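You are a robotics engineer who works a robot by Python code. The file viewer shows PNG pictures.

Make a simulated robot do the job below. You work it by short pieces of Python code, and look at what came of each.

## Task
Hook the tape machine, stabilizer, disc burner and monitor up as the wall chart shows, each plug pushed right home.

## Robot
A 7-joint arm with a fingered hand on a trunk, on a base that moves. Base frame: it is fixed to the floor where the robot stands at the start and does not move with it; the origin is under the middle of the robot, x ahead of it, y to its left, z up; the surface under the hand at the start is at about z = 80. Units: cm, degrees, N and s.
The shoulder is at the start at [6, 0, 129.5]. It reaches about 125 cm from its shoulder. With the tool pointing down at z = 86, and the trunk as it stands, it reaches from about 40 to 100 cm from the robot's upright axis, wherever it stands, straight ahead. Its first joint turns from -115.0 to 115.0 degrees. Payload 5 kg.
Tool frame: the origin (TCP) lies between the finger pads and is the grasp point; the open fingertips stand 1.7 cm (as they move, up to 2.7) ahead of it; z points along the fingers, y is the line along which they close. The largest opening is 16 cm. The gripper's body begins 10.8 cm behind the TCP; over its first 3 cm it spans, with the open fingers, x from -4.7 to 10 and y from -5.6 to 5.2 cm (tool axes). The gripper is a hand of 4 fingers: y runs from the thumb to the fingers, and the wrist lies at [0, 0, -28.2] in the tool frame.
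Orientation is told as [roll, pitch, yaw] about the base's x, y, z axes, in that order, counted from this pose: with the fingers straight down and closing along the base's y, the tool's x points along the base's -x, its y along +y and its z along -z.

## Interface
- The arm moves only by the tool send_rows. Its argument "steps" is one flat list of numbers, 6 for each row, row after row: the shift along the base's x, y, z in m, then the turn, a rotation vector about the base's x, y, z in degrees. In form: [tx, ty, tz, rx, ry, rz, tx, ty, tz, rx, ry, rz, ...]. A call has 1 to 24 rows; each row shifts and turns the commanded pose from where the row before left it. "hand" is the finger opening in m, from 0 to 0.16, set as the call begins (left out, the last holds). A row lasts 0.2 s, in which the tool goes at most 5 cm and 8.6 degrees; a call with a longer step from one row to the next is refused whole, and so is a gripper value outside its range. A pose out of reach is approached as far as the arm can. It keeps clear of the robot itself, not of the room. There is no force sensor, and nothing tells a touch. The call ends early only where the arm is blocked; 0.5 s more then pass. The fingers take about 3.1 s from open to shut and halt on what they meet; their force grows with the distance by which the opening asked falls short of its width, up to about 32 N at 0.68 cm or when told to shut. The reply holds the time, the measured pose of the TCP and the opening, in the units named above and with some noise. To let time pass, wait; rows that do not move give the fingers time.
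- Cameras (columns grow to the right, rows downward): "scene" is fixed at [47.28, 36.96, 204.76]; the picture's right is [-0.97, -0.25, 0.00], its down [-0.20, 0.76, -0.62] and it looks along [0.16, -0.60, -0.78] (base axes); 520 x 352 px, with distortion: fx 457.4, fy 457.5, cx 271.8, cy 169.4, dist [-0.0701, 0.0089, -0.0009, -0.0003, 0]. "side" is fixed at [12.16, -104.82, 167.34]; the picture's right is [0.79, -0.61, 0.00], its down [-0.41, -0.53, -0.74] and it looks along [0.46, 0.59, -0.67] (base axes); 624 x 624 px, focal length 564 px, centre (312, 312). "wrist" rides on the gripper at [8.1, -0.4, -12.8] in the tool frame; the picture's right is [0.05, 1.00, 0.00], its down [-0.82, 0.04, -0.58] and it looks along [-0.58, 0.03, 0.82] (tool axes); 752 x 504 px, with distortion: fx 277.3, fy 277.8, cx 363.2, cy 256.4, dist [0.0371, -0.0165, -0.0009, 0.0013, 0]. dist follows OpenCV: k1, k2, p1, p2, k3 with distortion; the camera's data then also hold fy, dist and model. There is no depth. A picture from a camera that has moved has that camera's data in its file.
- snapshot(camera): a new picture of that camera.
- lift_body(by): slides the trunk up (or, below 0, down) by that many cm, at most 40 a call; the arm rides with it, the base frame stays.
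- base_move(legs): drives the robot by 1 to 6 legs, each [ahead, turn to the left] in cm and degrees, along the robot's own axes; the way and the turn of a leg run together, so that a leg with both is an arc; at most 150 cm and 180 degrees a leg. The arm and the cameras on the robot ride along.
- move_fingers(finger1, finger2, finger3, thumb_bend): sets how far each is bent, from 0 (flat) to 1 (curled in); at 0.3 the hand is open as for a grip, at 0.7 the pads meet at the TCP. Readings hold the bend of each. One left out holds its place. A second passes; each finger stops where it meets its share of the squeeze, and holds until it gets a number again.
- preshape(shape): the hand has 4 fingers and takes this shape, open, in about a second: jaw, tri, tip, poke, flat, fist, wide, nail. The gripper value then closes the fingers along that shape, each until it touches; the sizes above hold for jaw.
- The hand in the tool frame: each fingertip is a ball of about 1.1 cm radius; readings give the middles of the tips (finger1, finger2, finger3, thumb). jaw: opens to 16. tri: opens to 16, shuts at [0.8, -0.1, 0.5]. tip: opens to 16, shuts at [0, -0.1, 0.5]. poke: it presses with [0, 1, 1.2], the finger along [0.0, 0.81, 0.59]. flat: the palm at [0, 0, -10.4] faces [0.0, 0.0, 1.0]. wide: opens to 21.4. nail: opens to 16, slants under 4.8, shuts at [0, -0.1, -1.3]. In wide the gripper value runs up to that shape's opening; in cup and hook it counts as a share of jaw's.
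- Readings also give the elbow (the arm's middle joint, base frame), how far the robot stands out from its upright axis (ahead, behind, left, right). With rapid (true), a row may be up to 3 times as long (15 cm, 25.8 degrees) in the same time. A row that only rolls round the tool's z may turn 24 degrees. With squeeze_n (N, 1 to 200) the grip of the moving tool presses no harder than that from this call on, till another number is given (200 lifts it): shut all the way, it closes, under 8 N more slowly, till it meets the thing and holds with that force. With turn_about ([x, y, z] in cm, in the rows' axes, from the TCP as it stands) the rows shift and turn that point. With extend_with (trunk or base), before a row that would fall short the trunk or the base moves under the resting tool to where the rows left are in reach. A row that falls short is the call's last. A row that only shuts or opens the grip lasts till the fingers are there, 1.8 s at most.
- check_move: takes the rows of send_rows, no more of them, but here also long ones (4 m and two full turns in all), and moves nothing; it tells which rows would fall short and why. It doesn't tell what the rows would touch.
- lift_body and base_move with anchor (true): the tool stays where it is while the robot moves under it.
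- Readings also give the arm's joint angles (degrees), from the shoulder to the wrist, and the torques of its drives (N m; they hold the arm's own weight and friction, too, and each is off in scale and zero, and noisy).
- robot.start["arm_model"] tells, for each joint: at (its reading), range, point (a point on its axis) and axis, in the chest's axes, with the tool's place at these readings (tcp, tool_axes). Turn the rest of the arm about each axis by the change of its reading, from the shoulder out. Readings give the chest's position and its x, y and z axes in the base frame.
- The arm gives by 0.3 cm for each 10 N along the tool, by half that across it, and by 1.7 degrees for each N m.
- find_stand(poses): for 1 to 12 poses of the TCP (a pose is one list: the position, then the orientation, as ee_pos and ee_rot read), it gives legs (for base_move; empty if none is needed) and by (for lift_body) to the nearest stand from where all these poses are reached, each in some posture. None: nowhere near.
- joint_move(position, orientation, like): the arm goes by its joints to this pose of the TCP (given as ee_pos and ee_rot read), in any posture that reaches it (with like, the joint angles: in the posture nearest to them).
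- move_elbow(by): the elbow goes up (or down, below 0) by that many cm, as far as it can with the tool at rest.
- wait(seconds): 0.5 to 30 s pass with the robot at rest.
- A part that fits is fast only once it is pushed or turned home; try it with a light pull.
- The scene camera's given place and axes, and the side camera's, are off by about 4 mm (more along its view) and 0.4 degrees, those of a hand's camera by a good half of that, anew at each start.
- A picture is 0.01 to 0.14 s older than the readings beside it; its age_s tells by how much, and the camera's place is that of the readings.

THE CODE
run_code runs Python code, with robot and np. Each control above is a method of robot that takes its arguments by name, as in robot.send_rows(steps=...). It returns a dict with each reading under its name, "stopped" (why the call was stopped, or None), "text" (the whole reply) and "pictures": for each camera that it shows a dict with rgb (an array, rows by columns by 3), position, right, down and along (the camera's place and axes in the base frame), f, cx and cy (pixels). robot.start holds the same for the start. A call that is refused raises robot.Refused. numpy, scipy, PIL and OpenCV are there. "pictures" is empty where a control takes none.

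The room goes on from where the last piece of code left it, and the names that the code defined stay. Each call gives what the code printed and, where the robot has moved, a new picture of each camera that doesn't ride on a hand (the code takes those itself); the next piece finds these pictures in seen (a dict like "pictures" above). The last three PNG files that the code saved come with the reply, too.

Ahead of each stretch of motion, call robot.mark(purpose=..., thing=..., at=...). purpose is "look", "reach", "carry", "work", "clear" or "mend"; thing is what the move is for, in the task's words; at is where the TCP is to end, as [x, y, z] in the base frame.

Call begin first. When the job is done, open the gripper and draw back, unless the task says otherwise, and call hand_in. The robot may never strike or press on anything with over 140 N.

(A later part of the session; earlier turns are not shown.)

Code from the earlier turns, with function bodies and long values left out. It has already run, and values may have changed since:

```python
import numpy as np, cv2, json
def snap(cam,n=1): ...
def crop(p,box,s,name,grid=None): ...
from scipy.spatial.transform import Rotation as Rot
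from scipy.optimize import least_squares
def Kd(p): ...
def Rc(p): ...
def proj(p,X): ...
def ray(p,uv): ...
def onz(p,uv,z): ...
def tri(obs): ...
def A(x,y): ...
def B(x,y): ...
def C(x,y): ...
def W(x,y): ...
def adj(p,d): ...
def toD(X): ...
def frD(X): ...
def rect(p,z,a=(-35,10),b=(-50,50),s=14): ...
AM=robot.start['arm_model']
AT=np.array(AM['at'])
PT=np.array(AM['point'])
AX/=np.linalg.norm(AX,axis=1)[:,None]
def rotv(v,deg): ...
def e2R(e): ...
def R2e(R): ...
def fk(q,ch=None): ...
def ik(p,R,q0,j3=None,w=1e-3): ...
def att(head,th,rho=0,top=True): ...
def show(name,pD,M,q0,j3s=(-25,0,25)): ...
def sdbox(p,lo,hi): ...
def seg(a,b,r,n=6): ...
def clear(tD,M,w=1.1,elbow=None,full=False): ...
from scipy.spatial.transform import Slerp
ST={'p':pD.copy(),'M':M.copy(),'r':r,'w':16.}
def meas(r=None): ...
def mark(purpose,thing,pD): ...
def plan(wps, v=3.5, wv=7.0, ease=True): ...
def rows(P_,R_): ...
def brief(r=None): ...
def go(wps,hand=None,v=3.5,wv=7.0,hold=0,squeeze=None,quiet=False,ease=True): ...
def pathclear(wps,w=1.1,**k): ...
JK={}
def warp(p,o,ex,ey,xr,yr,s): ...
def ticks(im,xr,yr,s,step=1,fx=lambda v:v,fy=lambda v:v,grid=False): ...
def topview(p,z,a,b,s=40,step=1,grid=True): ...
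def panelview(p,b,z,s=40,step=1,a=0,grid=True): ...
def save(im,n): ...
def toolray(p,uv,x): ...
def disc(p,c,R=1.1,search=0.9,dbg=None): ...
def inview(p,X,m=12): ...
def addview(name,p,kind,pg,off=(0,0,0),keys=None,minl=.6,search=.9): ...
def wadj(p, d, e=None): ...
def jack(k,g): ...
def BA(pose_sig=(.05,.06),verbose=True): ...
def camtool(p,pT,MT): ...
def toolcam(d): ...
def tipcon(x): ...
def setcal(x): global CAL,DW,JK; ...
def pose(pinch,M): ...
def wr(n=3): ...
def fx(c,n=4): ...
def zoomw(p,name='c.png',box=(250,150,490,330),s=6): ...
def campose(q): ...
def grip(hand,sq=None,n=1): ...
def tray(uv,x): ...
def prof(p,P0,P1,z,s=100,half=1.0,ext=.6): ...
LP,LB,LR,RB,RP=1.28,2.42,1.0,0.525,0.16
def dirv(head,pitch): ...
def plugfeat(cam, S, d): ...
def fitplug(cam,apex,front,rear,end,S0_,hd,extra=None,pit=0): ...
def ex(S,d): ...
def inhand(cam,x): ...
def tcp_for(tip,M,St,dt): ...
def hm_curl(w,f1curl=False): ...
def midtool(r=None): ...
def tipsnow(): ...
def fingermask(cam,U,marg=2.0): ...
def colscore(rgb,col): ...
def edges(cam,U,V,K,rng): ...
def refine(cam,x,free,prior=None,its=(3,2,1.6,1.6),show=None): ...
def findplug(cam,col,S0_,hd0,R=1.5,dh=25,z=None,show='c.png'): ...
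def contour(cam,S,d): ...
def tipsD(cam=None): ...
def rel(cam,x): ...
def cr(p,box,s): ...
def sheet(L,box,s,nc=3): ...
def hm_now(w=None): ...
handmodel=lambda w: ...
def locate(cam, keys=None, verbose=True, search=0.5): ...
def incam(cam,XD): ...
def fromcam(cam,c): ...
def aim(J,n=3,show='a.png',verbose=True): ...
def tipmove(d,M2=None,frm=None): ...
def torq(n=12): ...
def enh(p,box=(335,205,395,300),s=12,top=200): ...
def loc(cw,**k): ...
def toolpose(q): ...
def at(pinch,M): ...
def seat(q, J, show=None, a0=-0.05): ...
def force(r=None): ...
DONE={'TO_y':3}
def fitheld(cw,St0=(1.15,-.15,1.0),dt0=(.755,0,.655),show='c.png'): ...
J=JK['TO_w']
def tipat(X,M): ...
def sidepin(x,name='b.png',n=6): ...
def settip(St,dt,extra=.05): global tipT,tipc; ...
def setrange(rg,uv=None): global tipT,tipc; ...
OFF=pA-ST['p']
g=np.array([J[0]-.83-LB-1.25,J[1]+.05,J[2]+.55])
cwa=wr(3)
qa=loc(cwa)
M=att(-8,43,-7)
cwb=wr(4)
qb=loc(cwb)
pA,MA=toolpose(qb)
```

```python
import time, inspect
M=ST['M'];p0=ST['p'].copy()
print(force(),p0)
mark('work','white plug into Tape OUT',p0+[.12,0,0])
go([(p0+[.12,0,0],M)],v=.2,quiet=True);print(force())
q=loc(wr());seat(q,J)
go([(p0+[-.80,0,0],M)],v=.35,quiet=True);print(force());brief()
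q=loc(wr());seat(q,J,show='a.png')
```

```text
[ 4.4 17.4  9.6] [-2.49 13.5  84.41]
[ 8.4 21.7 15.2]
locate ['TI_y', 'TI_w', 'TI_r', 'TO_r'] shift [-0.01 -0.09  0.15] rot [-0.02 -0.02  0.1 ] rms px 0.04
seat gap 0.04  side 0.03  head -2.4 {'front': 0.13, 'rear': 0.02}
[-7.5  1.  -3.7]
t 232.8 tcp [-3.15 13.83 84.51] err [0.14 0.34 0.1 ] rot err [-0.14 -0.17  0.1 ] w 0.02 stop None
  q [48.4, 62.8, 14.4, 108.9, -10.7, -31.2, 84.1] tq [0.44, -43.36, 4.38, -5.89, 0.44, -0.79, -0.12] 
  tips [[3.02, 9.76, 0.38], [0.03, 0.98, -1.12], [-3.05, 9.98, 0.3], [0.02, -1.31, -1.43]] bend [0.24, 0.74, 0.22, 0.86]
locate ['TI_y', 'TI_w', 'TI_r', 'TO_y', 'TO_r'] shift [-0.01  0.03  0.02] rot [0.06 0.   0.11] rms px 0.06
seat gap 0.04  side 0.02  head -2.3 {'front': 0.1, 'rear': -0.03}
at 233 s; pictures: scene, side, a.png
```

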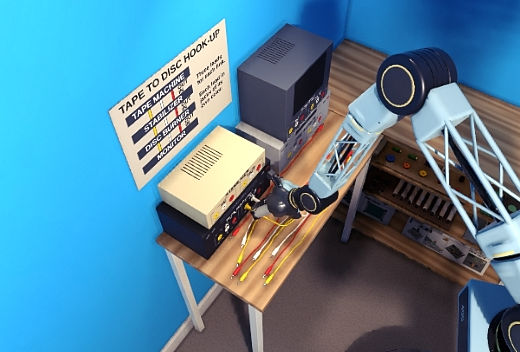

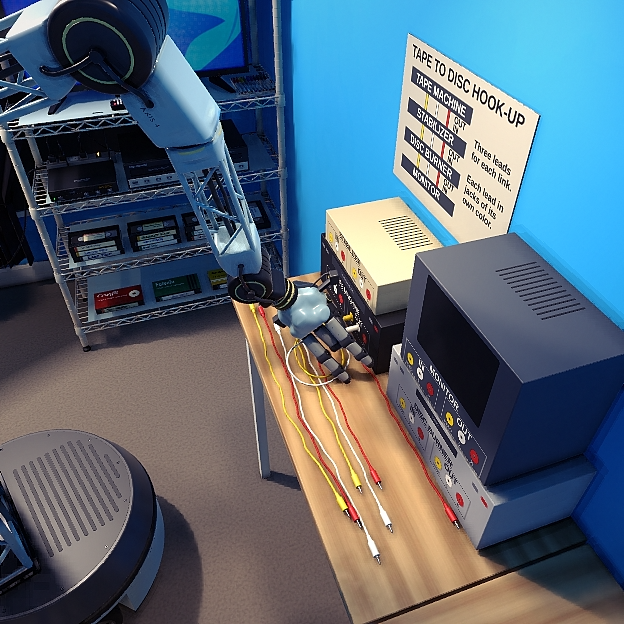

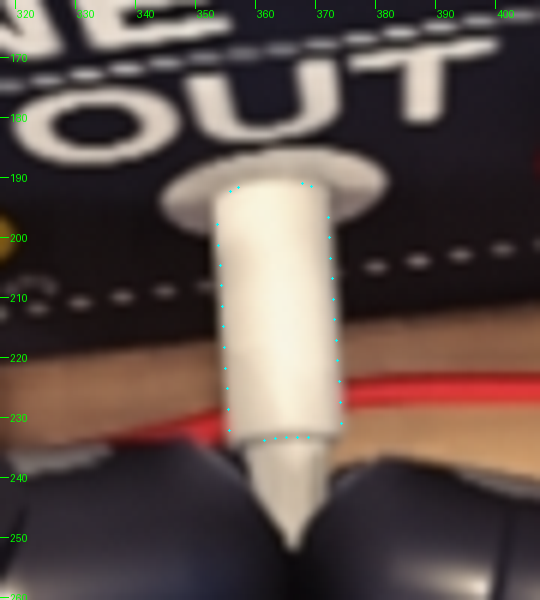

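```python
M=ST['M'];p0=ST['p'].copy()
pin1=np.array([-9.0,12.0,93.5]);M1=att(-8,45,0)
mark('clear','white plug in Tape OUT',at(pin1,M1)[0])
grip(1.5,200)
go([(p0+[-.15,.1,1.6],M)],v=1.0,quiet=True)
cw=wr();q=loc(cw);seat(q,J);seat(q,JK['TO_y'])
crop(cw,(280,150,460,330),5,'a.png',10)
go([(p0+[-1.2,0,5],M),at(pin1,M1)],v=2.5)
cw=wr();save(cw['rgb'],'b.png')
DONE['TO_w']=2
r=ST['r'];print({k:v for k,v in r.items() if k not in('pictures','text')})
print(PT,AX,AT,[j['range'] for j in AM['joints']] if 'joints' in AM else AM)
```

```text
t 234.1 tcp [-3.34 13.56 84.3 ] err [-0.05  0.07 -0.11] rot err [ 0.17 -0.14 -0.02] w 1.63 stop None
  q [48.8, 63.0, 14.6, 108.7, -10.9, -31.1, 84.4] tq [-2.1, -44.04, 8.33, -4.35, -0.5, -0.82, -0.07] 
  tips [[2.95, 12.53, -1.54], [0.03, 1.89, -1.14], [-2.99, 11.82, -1.01], [0.03, -2.08, -1.48]] bend [0.0, 0.71, 0.06, 0.56]
locate ['TI_y', 'TI_w', 'TI_r', 'TO_r'] shift [-0.05 -0.15  0.11] rot [-0.07  0.01  0.07] rms px 0.03
seat gap 0.05  side 0.01  head -1.9 {'front': 0.39, 'rear': 0.04}
seat gap 0.03  side 0.05  head 0.4 {'front': -0.09, 'rear': -1.51}
t 236.9 tcp [-7.88 12.03 92.52] err [ 0.18  0.27 -0.19] rot err [ 0.14 -0.02  0.05] w 1.54 stop None
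  q [46.1, 51.9, 10.4, 120.0, -5.5, -35.2, 79.8] tq [-1.06, -43.56, 4.54, -5.5, 0.02, -1.36, -0.15] 
  tips [[2.95, 12.53, -1.54], [0.03, 1.89, -1.14], [-2.99, 12.55, -1.51], [0.0, -1.96, -1.37]] bend [0.0, 0.71, 0.02, 0.57]
{'stopped': None, 'clock': 236.9, 'ee_pos': [66.09, -40.81, 92.52], 'ee_rot': [-0.2, 45.0, 153.1], 'grip_width': 1.54, 'shape': 'nail', 'bend': [0.0, 0.71, 0.02, 0.57], 'fingertips': [[2.95, 12.53, -1.54], [0.03, 1.89, -1.14], [-2.99, 12.55, -1.51], [0.0, -1.96, -1.37]], 'joint angles': [46.1, 51.9, 10.4, 120.0, -5.5, -35.2, 79.8], 'joint torques': [-1.06, -43.56, 4.54, -5.5, 0.02, -1.36, -0.15], 'elbow': [35.45, -29.6, 156.87], "joints allow a turn about the tool's z of": [200.0, -300.0], 'trunk travel left (down, up)': [-65.0, 34.0], 'robot x, y, heading': [0.28, -0.21, 0.1], 'stands out': [69.1, 31.0, 35.0, 54.2], 'chest position': [-0.1, -0.01, 129.37], 'chest axes': [[1.0, 0.0, -0.0001], [0.0, 1.0, 0.0001], [0.0001, -0.0001, 1.0]]}
[[  6.     0.02  -9.99]
 [  6.     0.02   0.01]
 [  7.76  -7.91  12.59]
 [ 14.33 -29.24  39.81]
 [ 23.28 -41.05  35.74]
 [ 41.06 -61.11  19.52]
 [ 41.07 -61.11  12.52]] [[ 0.   -0.   -1.  ]
 [ 0.98  0.22  0.  ]
 [ 0.12 -0.53  0.84]
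 [ 0.81  0.54  0.23]
 [ 0.57 -0.64 -0.52]
 [ 0.75  0.66  0.  ]
 [ 0.    0.   -1.  ]] [  77.48   32.86   24.55   91.68  -15.22   58.77 -138.47] {'at': [77.48, 32.86, 24.55, 91.68, -15.22, 58.77, -138.47], 'range': [[-112.0, 112.0], [-18.0, 155.0], [-147.0, 147.0], [2.0, 147.0], [-164.0, 164.0], [-115.0, 115.0], [-172.0, 172.0]], 'point': [[6.0, 0.02, -9.99], [6.0, 0.02, 0.01], [7.76, -7.91, 12.59], [14.33, -29.24, 39.81], [23.28, -41.05, 35.74], [41.06, -61.11, 19.52], [41.07, -61.11, 12.52]], 'axis': [[0.0, -0.0002, -1.0], [0.9762, 0.2167, 0.0], [0.1176, -0.5295, 0.8401], [0.8124, 0.5378, 0.2253], [0.5675, -0.6402, -0.5179], [0.7486, 0.663, 0.0008], [0.001, 0.0, -1.0]], 'slides': [False, False, False, False, False, False, False], 'tcp': [41.09, -61.11, -8.66], 'tool_axes': [[-1.0, 0.0001, -0.001], [0.0001, 1.0, 0.0], [0.001, 0.0, -1.0]]}
at 237 s; pictures: scene, side, a.png, b.png
```

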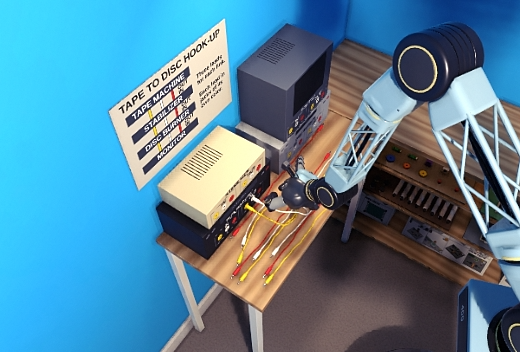

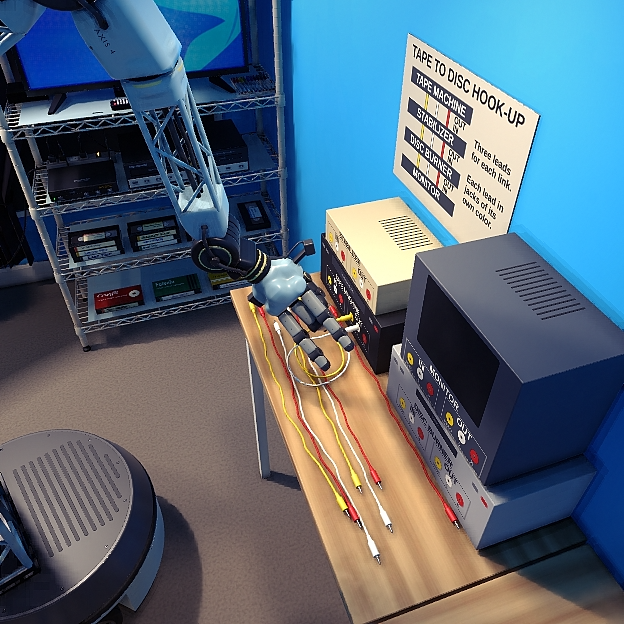

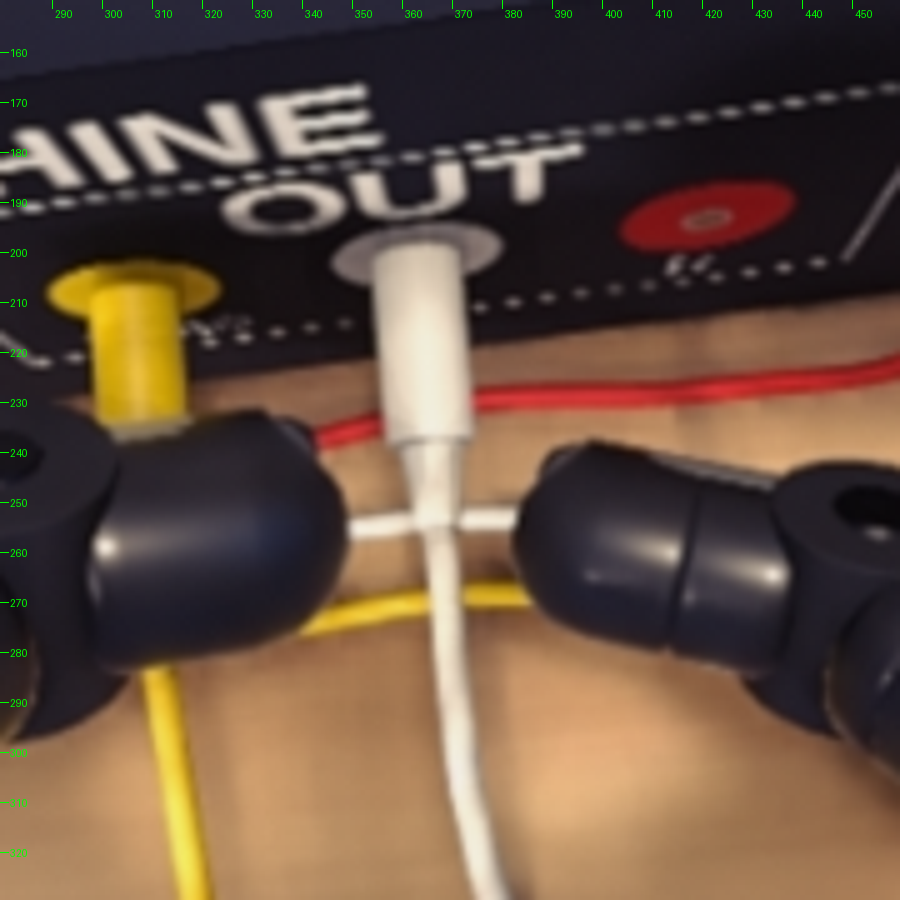

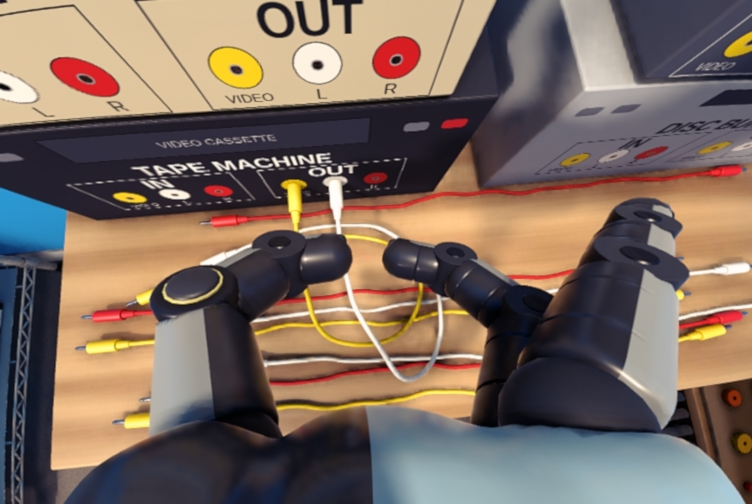

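```python
def ikD(pD,M,stand,q0,zc=129.37):
    Rz=rotv([0,0,1],stand[2]);p=Rz.T@(np.array(pD)-[stand[0],stand[1],0]);R=Rz.T@M
    def f(q):
        pp,RR,_,_=fk(q,np.array([-.35,.2,zc]))
        return np.r_[pp-p,np.degrees(Rot.from_matrix(RR@R.T).as_rotvec())*.5,(q-q0)*1e-3]
    s=least_squares(f,np.array(q0,float));return s.x,np.linalg.norm(s.fun[:6])
def track(seq,stand,q0,n=6):
    q=np.array(q0,float);p0,M0=seq[0][1];mn=999
    for nm,(p,M) in seq:
        sl=Slerp([0,1],Rot.from_matrix(np.array([M0,M])))
        for t in np.linspace(0,1,n+1)[1:]:
            q,e=ikD(p0+(p-p0)*t,sl(t).as_matrix(),stand,q);mn=min(mn,abs(q[5]))
        p0,M0=p,M;print('  %-8s'%nm,np.round(q),'e %.2f'%e)
    print('  min |j6|',round(mn))
seq=[('now',(ST['p'],ST['M'])),('gap',pose([-1,-3,83],att(-15,45,10))),('sweep',pose([-7,-33,83],att(-15,45,10))),('pick1',pose([-7,-26,81.3],att(-70,42,8.5))),('TOr',pose([-3.3,10,85.4],att(0,42,-9))),
('pick4',pose([-10,-17.5,81.3],att(-86,42,8.5))),('BIr',pose([-3.3,-15.4,85.4],att(-4,42,10))),('pick7',pose([-15.5,-29,81.3],att(-86,42,8.5))),('BOr',pose([-3.3,-29,85.4],att(-4,42,10)))]
for stand in [(-68,10,-31),(-70,0,-31),(-72,-2,0)]:
    print(stand);q0=np.array(ST['r']['joint angles']);q0[0]-=(18.8-stand[2])+10
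    track(seq,stand,q0)
print(toD([.28,-.21,0]))
cs=fx('side');cc=fx('scene')
save(np.hstack([topview(cs,80.3,(-24,2),(-40,42),s=12,step=5)]),'a.png')
```

```text
(-68, 10, -31)
  now      [-29.  51.  14. 142.  21. -59.  82.] e 0.00
  gap      [-25.  63.   3. 125.  20. -54.  76.] e 0.00
  sweep    [  3.  64.  -6. 117. -17. -48.  83.] e 0.00
  pick1    [-19.  65.  -5. 111.  68. -37.  74.] e 0.00
  TOr      [-16.  61.  14. 130.  -3. -51.  84.] e 0.00
  pick4    [-15.  66.  10. 111.  88. -52.  71.] e 0.00
  BIr      [ -2.  59.   6. 125.  -5. -47.  67.] e 0.00
  pick7    [ -3.  65.   8. 114.  74. -50.  73.] e 0.00
  BOr      [ 15.  60.  10. 117. -18. -36.  65.] e 0.00
  min |j6| 36
(-70, 0, -31)
  now      [-39.  51.  17. 136.  35. -56.  79.] e 0.00
  gap      [-34.  63.   6. 121.  33. -53.  73.] e 0.00
  sweep    [ -6.  63.  -4. 123.  -5. -52.  80.] e 0.00
  pick1    [-22.  65.   3. 111.  77. -45.  70.] e 0.00
  TOr      [-25.  62.  19. 127.  10. -50.  81.] e 0.00
  pick4    [-19.  67.  17. 108.  94. -59.  71.] e 0.00
  BIr      [-11.  60.  10. 127.   8. -50.  64.] e 0.00
  pick7    [ -8.  66.  15. 115.  81. -56.  74.] e 0.00
  BOr      [  5.  60.  10. 121.  -6. -42.  62.] e 0.00
  min |j6| 42
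(-72, -2, 0)
  now      [ -7.  51.  16. 135.  34. -55.  79.] e 0.00
  gap      [ -3.  63.   6. 120.  32. -51.  72.] e 0.00
  sweep    [ 26.  63.  -4. 121.  -5. -50.  80.] e 0.00
  pick1    [  9.  65.   3. 109.  78. -43.  68.] e 0.00
  TOr      [  8.  62.  19. 125.   9. -49.  80.] e 0.00
  pick4    [ 12.  68.  17. 106.  94. -59.  69.] e 0.00
  BIr      [ 21.  60.  10. 125.   8. -48.  63.] e 0.00
  pick7    [ 24.  66.  15. 113.  81. -56.  72.] e 0.00
  BOr      [ 37.  60.  12. 119.  -6. -40.  61.] e 0.00
  min |j6| 40
[-83.26  29.24   0.  ]
at 237 s; pictures: a.png
```

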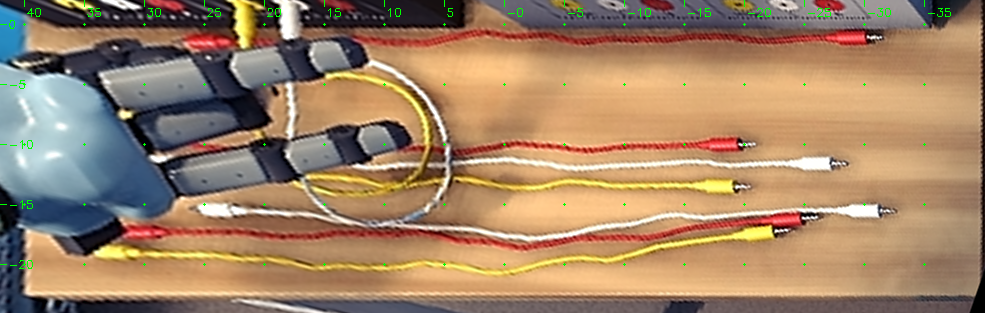

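```python
mark('reach','red lead by the wall',ST['p'])
r=robot.base_move(legs=[[0,-96],[27.5,40]],anchor=True);ST['r']=r;print(r['text'][:400]);brief()
print(r['robot x, y, heading'],toD([*r['robot x, y, heading'][:2],0]),r['chest position'],r['chest axes'],r['stands out'])
cw=wr();q=loc(cw);pT,MT=toolpose(q);pm,Mm=meas()
print('cam tool',pT,'meas',pm,'diff',pT-pm,np.degrees(Rot.from_matrix(MT@Mm.T).as_rotvec()),'OFF',OFF)
save(cw['rgb'],'b.png')
```

```text
clock: 256.6
ee_pos: [65.71, -41.33, 92.44]
ee_rot: [-0.2, 45.3, 152.6]
grip_width: 1.54
shape: nail
bend: [0.0, 0.71, 0.02, 0.57]
fingertips: [[2.95, 12.53, -1.54], [0.03, 1.89, -1.14], [-2.99, 12.55, -1.51], [0.0, -1.96, -1.37]]
joint angles: [-28.6, 54.7, 26.8, 138.7, 29.1, -63.0, 70.3]
joint torques: [-1.08, -37.22, 7.36, -0.79, -0.19, -1.4, -0.21]
elbow: [48.26, -49.59, 155.13]
trunk travel l
t 256.6 tcp [-8.07 11.41 92.44] err [-0.02 -0.35 -0.27] rot err [ 0.1  -0.32 -0.45] w 1.54 stop None
  q [-28.6, 54.7, 26.8, 138.7, 29.1, -63.0, 70.3] tq [-1.08, -37.22, 7.36, -0.79, -0.19, -1.4, -0.21] 
  tips [[2.95, 12.53, -1.54], [0.03, 1.89, -1.14], [-2.99, 12.55, -1.51], [0.0, -1.96, -1.37]] bend [0.0, 0.71, 0.02, 0.57]
[6.17, -25.82, -56.8] [-69.43   6.9    0.  ] [6.11, -26.06, 129.47] [[0.5462, -0.8377, -0.0001], [0.8377, 0.5462, -0.0001], [0.0001, 0.0, 1.0]] [54.0, 31.0, 47.9, 35.0]
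locate ['TI_w', 'TI_r', 'TO_y', 'TO_r', 'SI_r', 'SO_y', 'SO_w', 'SO_r'] shift [-0.05  0.06 -0.  ] rot [-0.04  0.19  0.02] rms px 0.05
cam tool [-8.18 11.38 92.57] meas [-8.07 11.41 92.44] diff [-0.11 -0.04  0.13] [ 0.04  0.16 -0.16] OFF [-0.09 -0.05 -0.09]
at 257 s; pictures: scene, side, b.png
```

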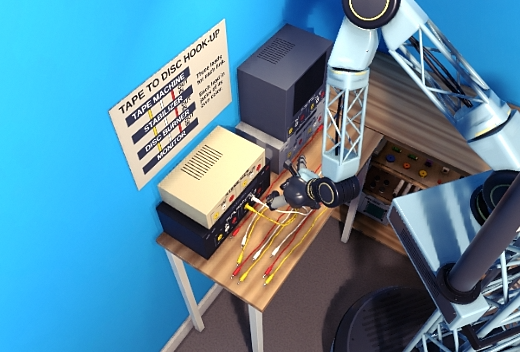

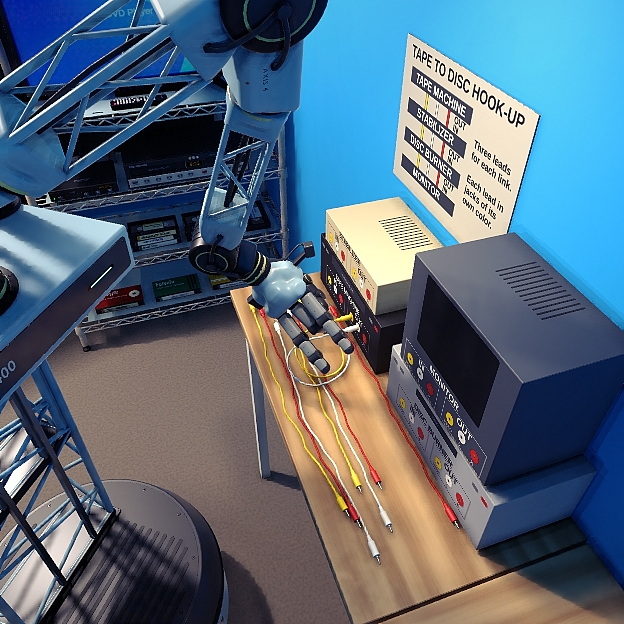

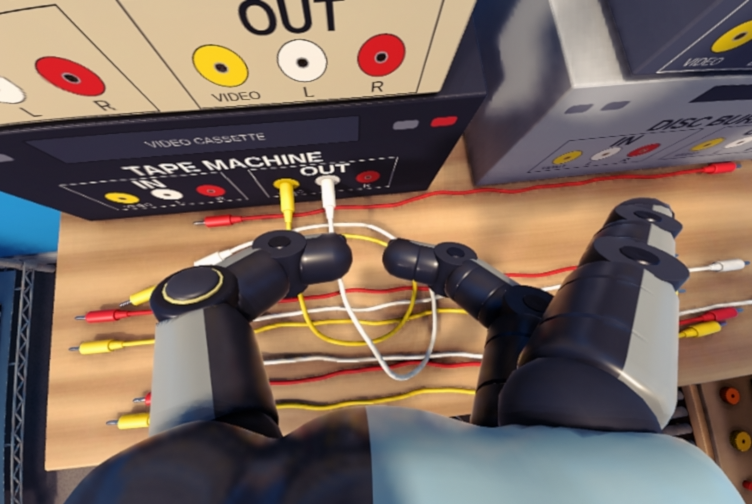

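```python
ST['p'],ST['M']=meas()
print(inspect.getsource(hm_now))
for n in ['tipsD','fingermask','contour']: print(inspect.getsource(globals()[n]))
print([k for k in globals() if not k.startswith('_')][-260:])
cs=fx('side',6)
save(topview(cs,80.3,(-14,3),(-38,14),s=20,step=2),'a.png')
save(topview(q,80.3,(-14,3),(-8,34),s=24,step=2),'b.png')
```

```text
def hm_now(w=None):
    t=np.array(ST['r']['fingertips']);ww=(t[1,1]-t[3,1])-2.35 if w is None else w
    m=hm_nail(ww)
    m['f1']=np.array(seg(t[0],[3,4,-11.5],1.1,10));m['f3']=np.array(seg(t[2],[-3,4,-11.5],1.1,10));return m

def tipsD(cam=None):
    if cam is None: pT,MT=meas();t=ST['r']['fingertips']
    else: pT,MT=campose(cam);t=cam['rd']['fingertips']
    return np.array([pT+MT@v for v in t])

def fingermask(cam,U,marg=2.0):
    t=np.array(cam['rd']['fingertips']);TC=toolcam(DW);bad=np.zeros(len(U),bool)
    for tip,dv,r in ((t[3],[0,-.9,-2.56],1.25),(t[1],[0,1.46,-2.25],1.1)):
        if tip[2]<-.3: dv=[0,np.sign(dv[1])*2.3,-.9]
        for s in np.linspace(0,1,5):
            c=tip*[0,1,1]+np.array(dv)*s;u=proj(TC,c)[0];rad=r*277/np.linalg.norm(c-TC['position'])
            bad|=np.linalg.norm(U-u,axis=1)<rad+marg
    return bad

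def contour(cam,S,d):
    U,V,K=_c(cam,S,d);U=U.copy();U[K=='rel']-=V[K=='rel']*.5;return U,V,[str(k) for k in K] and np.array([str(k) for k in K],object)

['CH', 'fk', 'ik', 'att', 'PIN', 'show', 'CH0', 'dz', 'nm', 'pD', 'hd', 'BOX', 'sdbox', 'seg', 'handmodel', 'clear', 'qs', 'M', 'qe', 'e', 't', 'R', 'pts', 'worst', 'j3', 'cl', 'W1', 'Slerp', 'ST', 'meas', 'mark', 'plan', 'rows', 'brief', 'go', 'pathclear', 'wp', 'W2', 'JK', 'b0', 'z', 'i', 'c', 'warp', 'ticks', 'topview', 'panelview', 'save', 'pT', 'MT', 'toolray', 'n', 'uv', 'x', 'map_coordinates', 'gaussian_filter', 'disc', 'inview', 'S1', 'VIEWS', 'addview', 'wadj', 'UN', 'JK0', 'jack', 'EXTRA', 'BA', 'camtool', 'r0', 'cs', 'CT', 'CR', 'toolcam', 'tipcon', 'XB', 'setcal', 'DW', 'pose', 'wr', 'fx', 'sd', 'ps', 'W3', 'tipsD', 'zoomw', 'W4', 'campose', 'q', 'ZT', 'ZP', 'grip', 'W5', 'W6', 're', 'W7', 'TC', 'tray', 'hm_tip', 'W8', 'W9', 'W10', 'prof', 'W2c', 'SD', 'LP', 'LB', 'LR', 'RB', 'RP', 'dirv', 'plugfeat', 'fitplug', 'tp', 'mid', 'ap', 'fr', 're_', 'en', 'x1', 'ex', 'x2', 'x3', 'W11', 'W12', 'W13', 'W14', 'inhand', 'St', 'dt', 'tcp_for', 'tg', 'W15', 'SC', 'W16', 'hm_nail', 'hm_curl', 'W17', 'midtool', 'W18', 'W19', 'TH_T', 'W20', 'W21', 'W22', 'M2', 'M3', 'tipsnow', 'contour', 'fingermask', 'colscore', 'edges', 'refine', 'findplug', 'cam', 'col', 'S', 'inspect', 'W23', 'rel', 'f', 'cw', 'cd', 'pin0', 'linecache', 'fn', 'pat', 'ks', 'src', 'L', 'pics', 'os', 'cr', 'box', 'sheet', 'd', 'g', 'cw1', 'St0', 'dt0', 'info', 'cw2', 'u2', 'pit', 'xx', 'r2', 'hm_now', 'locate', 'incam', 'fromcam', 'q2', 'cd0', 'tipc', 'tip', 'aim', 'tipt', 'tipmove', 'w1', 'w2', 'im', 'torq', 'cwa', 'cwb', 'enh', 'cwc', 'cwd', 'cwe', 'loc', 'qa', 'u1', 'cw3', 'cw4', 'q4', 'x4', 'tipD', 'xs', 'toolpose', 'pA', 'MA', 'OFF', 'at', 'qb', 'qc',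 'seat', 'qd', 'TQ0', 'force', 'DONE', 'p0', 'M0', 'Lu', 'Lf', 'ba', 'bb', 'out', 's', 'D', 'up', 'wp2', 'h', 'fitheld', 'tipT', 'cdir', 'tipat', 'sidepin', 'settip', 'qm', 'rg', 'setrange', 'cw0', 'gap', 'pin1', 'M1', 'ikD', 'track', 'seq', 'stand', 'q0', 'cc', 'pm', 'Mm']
at 257 s; pictures: a.png, b.png
```

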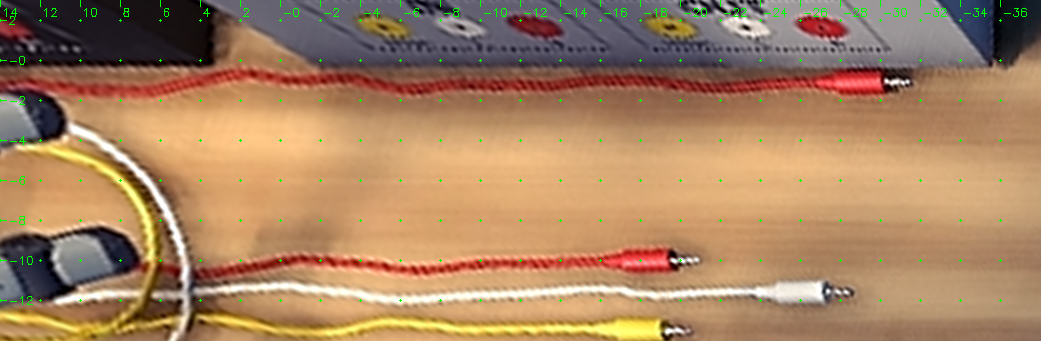

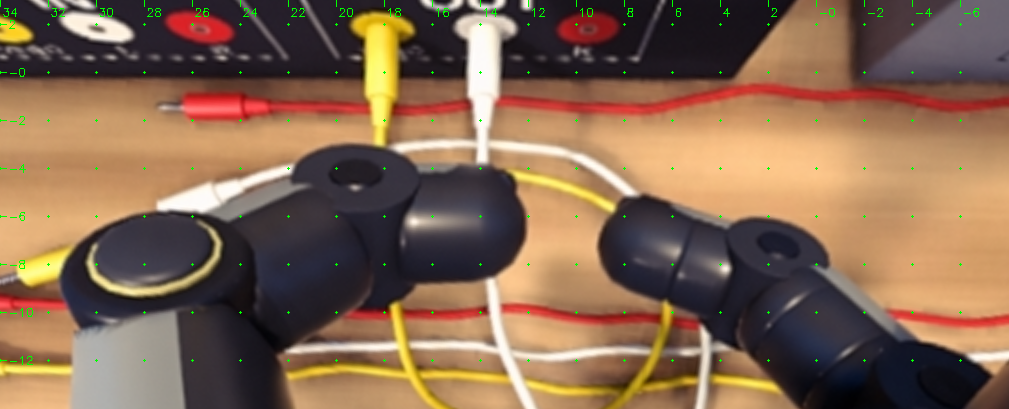

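```python
THT=np.array([0,-6.2,1.4])
def thumbat(X,M): return (np.array(X,float)-M@THT-OFF,M)
OFF=np.array([-.11,-.04,.05])
Mp=att(-15,45,10)
w=thumbat([-1.5,1.2,85.5],Mp)
def hm_open(w):
    h=w/2+1.15
    m={'thumb':np.array(seg([0,-h,1.4],[0,-h-.8,-4],1.4,6)+seg([0,-h-.8,-4],[0,-4.5,-11],1.7,6)),'f2':np.array(seg([0,h,1.5],[0,h+1.5,-4],1.15,6))}
    n=hm_now(1.5);m.update({k:v for k,v in n.items() if k not in('thumb','f2','th','finger')});return m
print(hm_now(1.5).keys())
hm0=handmodel;handmodel=lambda w:hm_open(w)
for X in ([-1.5,1.2,85.5],[.9,.9,81.3],[-6,-6,81.3]): print(clear(*thumbat(X,Mp),10,full=True))
handmodel=hm0
print(pathclear([w],w=4))
```

```text
dict_keys(['thumb', 'f2', 'f1', 'f3', 'palm', 'cam', 'neck', 'wrist', 'lug'])
[('thumb/tape', 1.3), ('thumb/burn', 1.5), ('f2/burn', 3.0), ('thumb/table', 4.0), ('f1/burn', 4.5), ('f1/mon', 4.6), ('thumb/stab', 5.3), ('cam/mon', 5.3)]
[('thumb/table', -0.2), ('thumb/tape', 0.1), ('f2/burn', 0.6), ('thumb/burn', 1.0), ('f2/table', 2.1), ('f1/burn', 2.1), ('f3/table', 3.3), ('cam/mon', 3.3)]
[('thumb/table', -0.2), ('f2/table', 2.1), ('f3/table', 3.3), ('thumb/burn', 4.1), ('f1/table', 7.4), ('f2/burn', 7.5), ('palm/table', 7.6), ('cam/mon', 8.6)]
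(7, [('thumb/burn', 2.5), ('thumb/tape', 2.8), ('f2/burn', 3.8), ('f1/burn', 4.5), ('f1/mon', 4.6), ('thumb/stab', 5.0)])
at 257 s; pictures: none, as the robot has not moved
```

```python
mark('reach','red lead by the wall',thumbat([.9,.5,81.3],Mp)[0])
go([thumbat([-4,3.5,89.5],Mp),thumbat([-1.2,.9,85.0],Mp)],hand=10,v=3,hold=1)
cw=wr();q=loc(cw);pT,MT=toolpose(q);pm,Mm=meas()
print('cam tool',pT,'diff meas',pT-pm,'diff cmd',pT-ST['p'],np.degrees(Rot.from_matrix(MT@ST['M'].T).as_rotvec()))
print(np.array([pT+MT@v for v in ST['r']['fingertips']]))
save(cw['rgb'],'b.png')
```

```text
t 259.0 tcp [-3.54 -4.59 87.16] err [ 0.04 -0.05  0.16] rot err [-0.22 -0.04 -0.25] w 9.89 stop None
  q [-22.8, 59.2, 16.8, 130.0, 27.5, -59.1, 63.1] tq [0.13, -40.44, 5.75, -0.36, -0.18, -1.61, -0.14] 
  tips [[2.95, 12.53, -1.54], [0.09, 6.05, 0.53], [-2.99, 12.55, -1.51], [0.07, -6.35, 0.38]] bend [0.01, 0.45, 0.02, 0.45]
locate ['TO_r', 'BI_y', 'BI_r', 'BO_y', 'MI_y', 'MI_w', 'MI_r'] shift [-0.01  0.11  0.08] rot [-0.05  0.2   0.09] rms px 0.07
cam tool [-3.54 -4.48 87.22] diff meas [-0.    0.11  0.06] diff cmd [0.04 0.06 0.22] [-0.12  0.11 -0.18]
[[ -5.66 -16.1   92.55]
 [ -4.69 -10.39  87.98]
 [ -9.89 -15.74  88.4 ]
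 [ -1.61   1.44  85.88]]
at 259 s; pictures: scene, side, b.png
```

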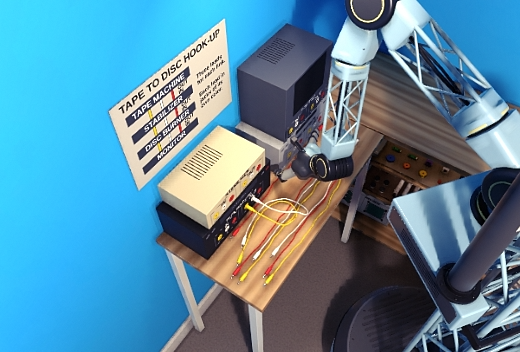

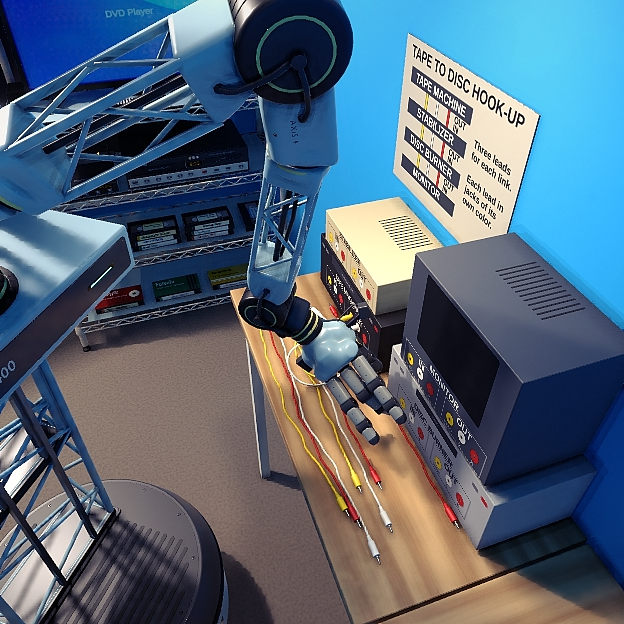

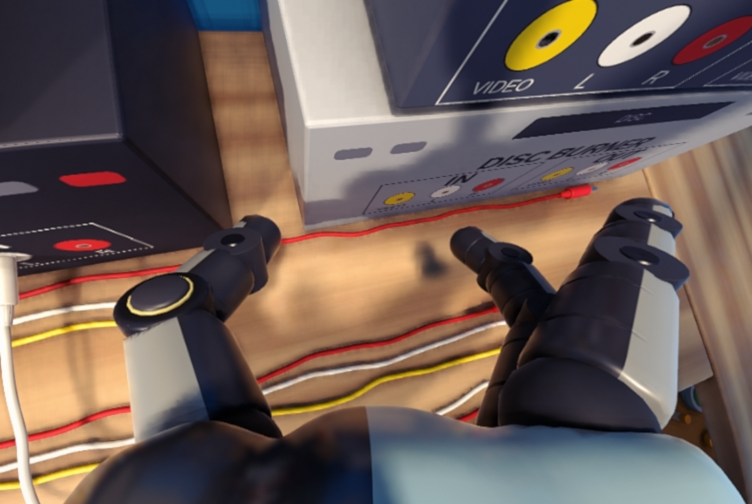

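```python
THT=np.array([.07,-6.35,.38]);OFF=np.array([.04,.06,.2])
go([thumbat([.7,.2,83.2],Mp),thumbat([.7,.15,81.35],Mp)],v=1.2)
cw=wr();q=loc(cw);pT,MT=toolpose(q);print(pT+MT@THT);save(cw['rgb'],'a.png')
mark('work','draw red lead away from the wall',thumbat([-6.3,-20,81.35],Mp)[0])
go([thumbat([-2.2,.2,81.35],Mp),thumbat([-5.2,-2.5,81.35],Mp),thumbat([-6.2,-8,81.35],att(-22,44,10))],v=1.5)
cw=wr();save(cw['rgb'],'b.png')
cs=fx('side');save(topview(cs,80.3,(-20,3),(-38,14),s=18,step=2),'c.png')
```

```text
t 260.8 tcp [-1.33 -5.82 82.8 ] err [-0.08  0.01  0.33] rot err [ 0.33 -0.3  -0.19] w 9.89 stop None
  q [-22.2, 64.5, 15.4, 124.5, 24.5, -58.5, 63.6] tq [-0.27, -37.7, 4.33, 0.41, 0.33, -0.2, -0.42] 
  tips [[2.95, 12.53, -1.54], [0.09, 6.05, 0.53], [-2.99, 12.55, -1.51], [0.0, -6.15, 0.43]] bend [0.01, 0.45, 0.02, 0.45]
locate ['BI_y', 'BI_w', 'BI_r', 'BO_y'] shift [-0.02  0.17  0.05] rot [-0.2  -0.01  0.18] rms px 0.11
[ 0.51  0.12 81.6 ]
t 263.3 tcp [ -8.96 -13.79  82.91] err [-0.1  -0.08  0.44] rot err [ 0.76 -0.52  0.2 ] w 9.96 stop None
  q [-15.1, 63.9, 12.7, 131.5, 20.1, -62.4, 68.9] tq [0.51, -35.75, 1.72, 2.45, 1.09, -0.69, -0.42] 
  tips [[2.95, 12.53, -1.54], [0.09, 6.05, 0.53], [-2.99, 12.55, -1.51], [-0.02, -6.34, 0.41]] bend [0.01, 0.45, 0.02, 0.45]
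at 263 s; pictures: scene, side, a.png, b.png, c.png
```

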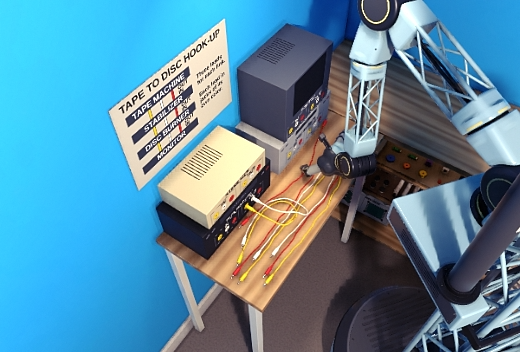

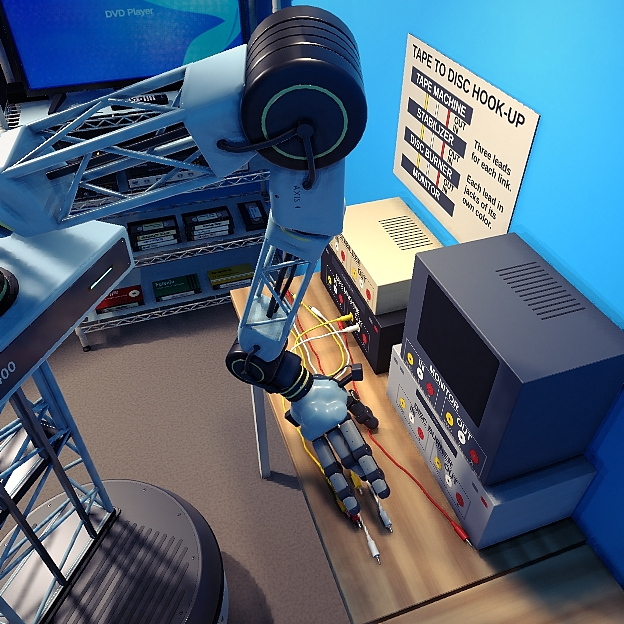

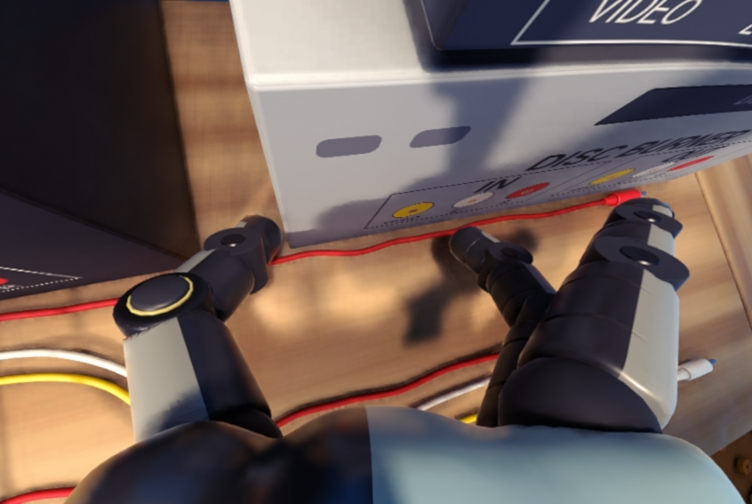

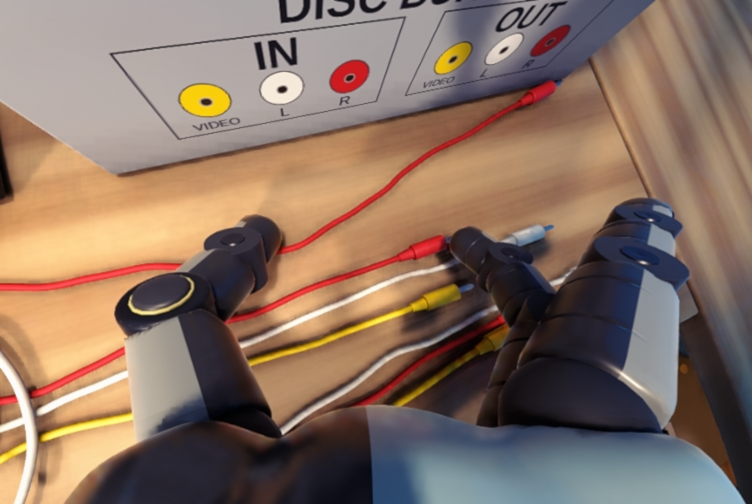

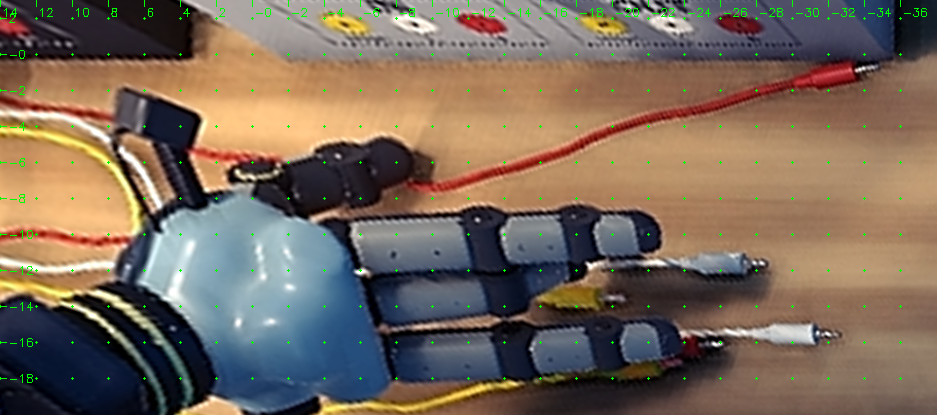

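```python
go([thumbat([-6.3,-11,81.6],att(-26,43,10)),thumbat([-6.5,-20,81.6],att(-38,42,10))],v=2)
cw=wr();q=loc(cw);pT,MT=toolpose(q);print(pT+MT@THT);save(cw['rgb'],'b.png')
cs=fx('side');save(topview(cs,80.3,(-20,3),(-44,30),s=14,step=2),'c.png')
```

```text
t 265.3 tcp [-10.76 -24.92  82.93] err [-0.15 -0.16  0.2 ] rot err [-0.01 -0.09  0.15] w 9.91 stop None
  q [-9.7, 62.0, 10.1, 127.2, 29.2, -54.9, 70.1] tq [0.05, -41.85, 2.85, -0.29, 0.29, -1.16, -0.28] 
  tips [[2.95, 12.53, -1.54], [0.09, 6.05, 0.53], [-2.99, 12.55, -1.51], [-0.02, -6.34, 0.41]] bend [0.01, 0.45, 0.02, 0.45]
locate ['BI_r', 'BO_y', 'BO_w', 'BO_r'] shift [-0.05  0.04 -0.13] rot [-0.03  0.05  0.  ] rms px 0.04
[ -6.7  -20.17  81.63]
at 265 s; pictures: scene, side, b.png, c.png
```

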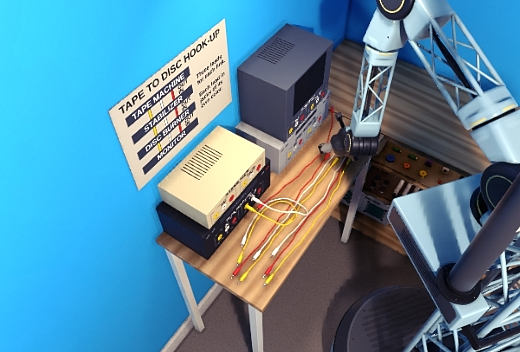

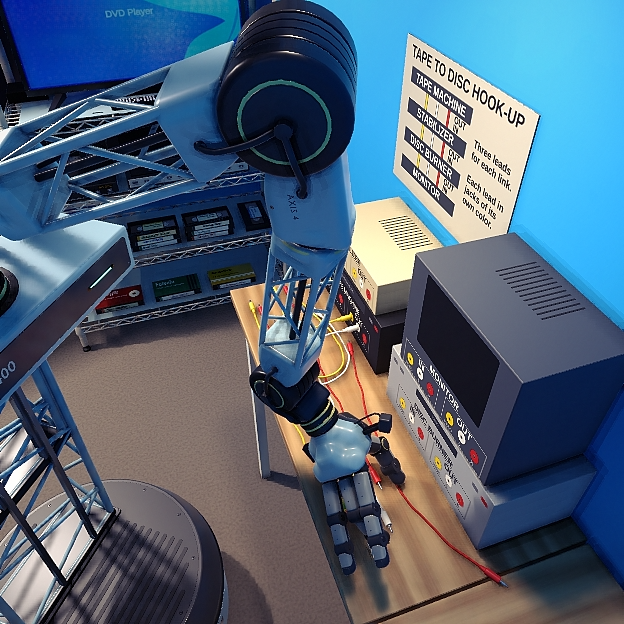

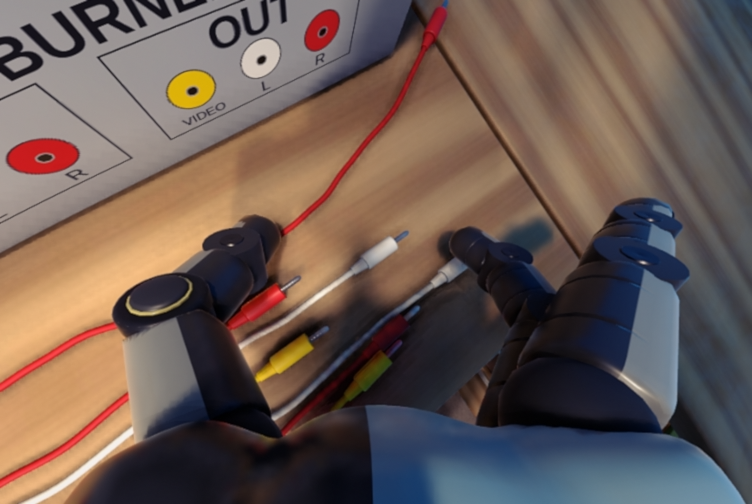

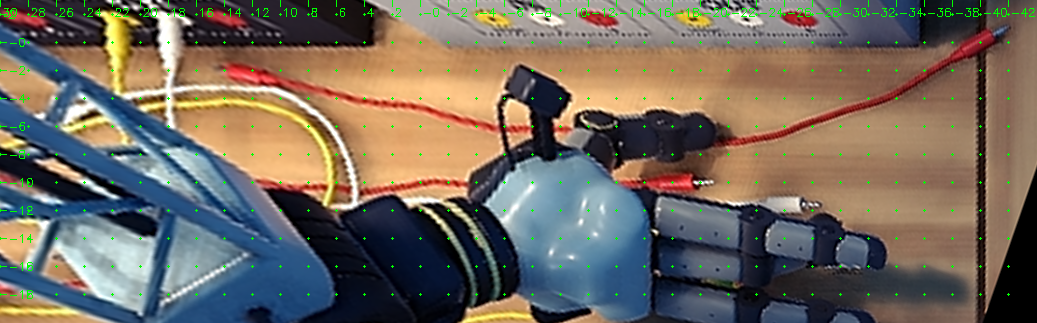

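```python
OFF=np.array([-.15,-.12,.18])
Mq=att(-30,42,10)
wp=[thumbat([-5.3,-20.3,82.3],att(-37,42,10)),thumbat([-3.6,-25,83.6],att(-33,42,10)),thumbat([-2.4,-29.3,83.0],Mq),thumbat([-2.4,-29.5,81.62],Mq)]
handmodel=lambda w:hm_open(w);print(pathclear(wp,w=10));handmodel=hm0
mark('work','draw red plug away from the wall',thumbat([-7.3,-25.5,81.6],Mq)[0])
go(wp,v=2,quiet=True)
cw=wr();save(cw['rgb'],'a.png')
go([thumbat([-4.5,-29.3,81.6],Mq),thumbat([-7.3,-26.0,81.6],att(-36,42,10))],v=1.3)
cw=wr();q=loc(cw);pT,MT=toolpose(q);print(pT+MT@THT);save(cw['rgb'],'b.png')
cs=fx('side');save(topview(cs,80.3,(-20,3),(-44,30),s=14,step=2),'c.png')
```

```text
(6, [('thumb/table', -0.8), ('thumb/burn', 0.1), ('f2/table', 1.5), ('f3/table', 2.9), ('cam/mon', 4.2), ('cam/burn', 5.3)])
t 269.6 tcp [-11.14 -30.85  82.95] err [-0.09 -0.12  0.2 ] rot err [-0.16 -0.23 -0.11] w 9.93 stop None
  q [-3.3, 61.9, 8.7, 125.2, 21.3, -52.1, 68.5] tq [-1.56, -40.17, 2.59, -0.29, 0.04, -0.83, -0.23] 
  tips [[2.95, 12.53, -1.54], [0.09, 6.05, 0.53], [-2.99, 12.55, -1.51], [-0.07, -6.24, 0.48]] bend [0.01, 0.45, 0.02, 0.45]
locate ['BO_y', 'BO_w', 'BO_r'] shift [ 0.01 -0.03  0.02] rot [-0.   -0.01 -0.03] rms px 0.01
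[ -7.25 -26.    81.66]
at 270 s; pictures: scene, side, a.png, b.png, c.png
```

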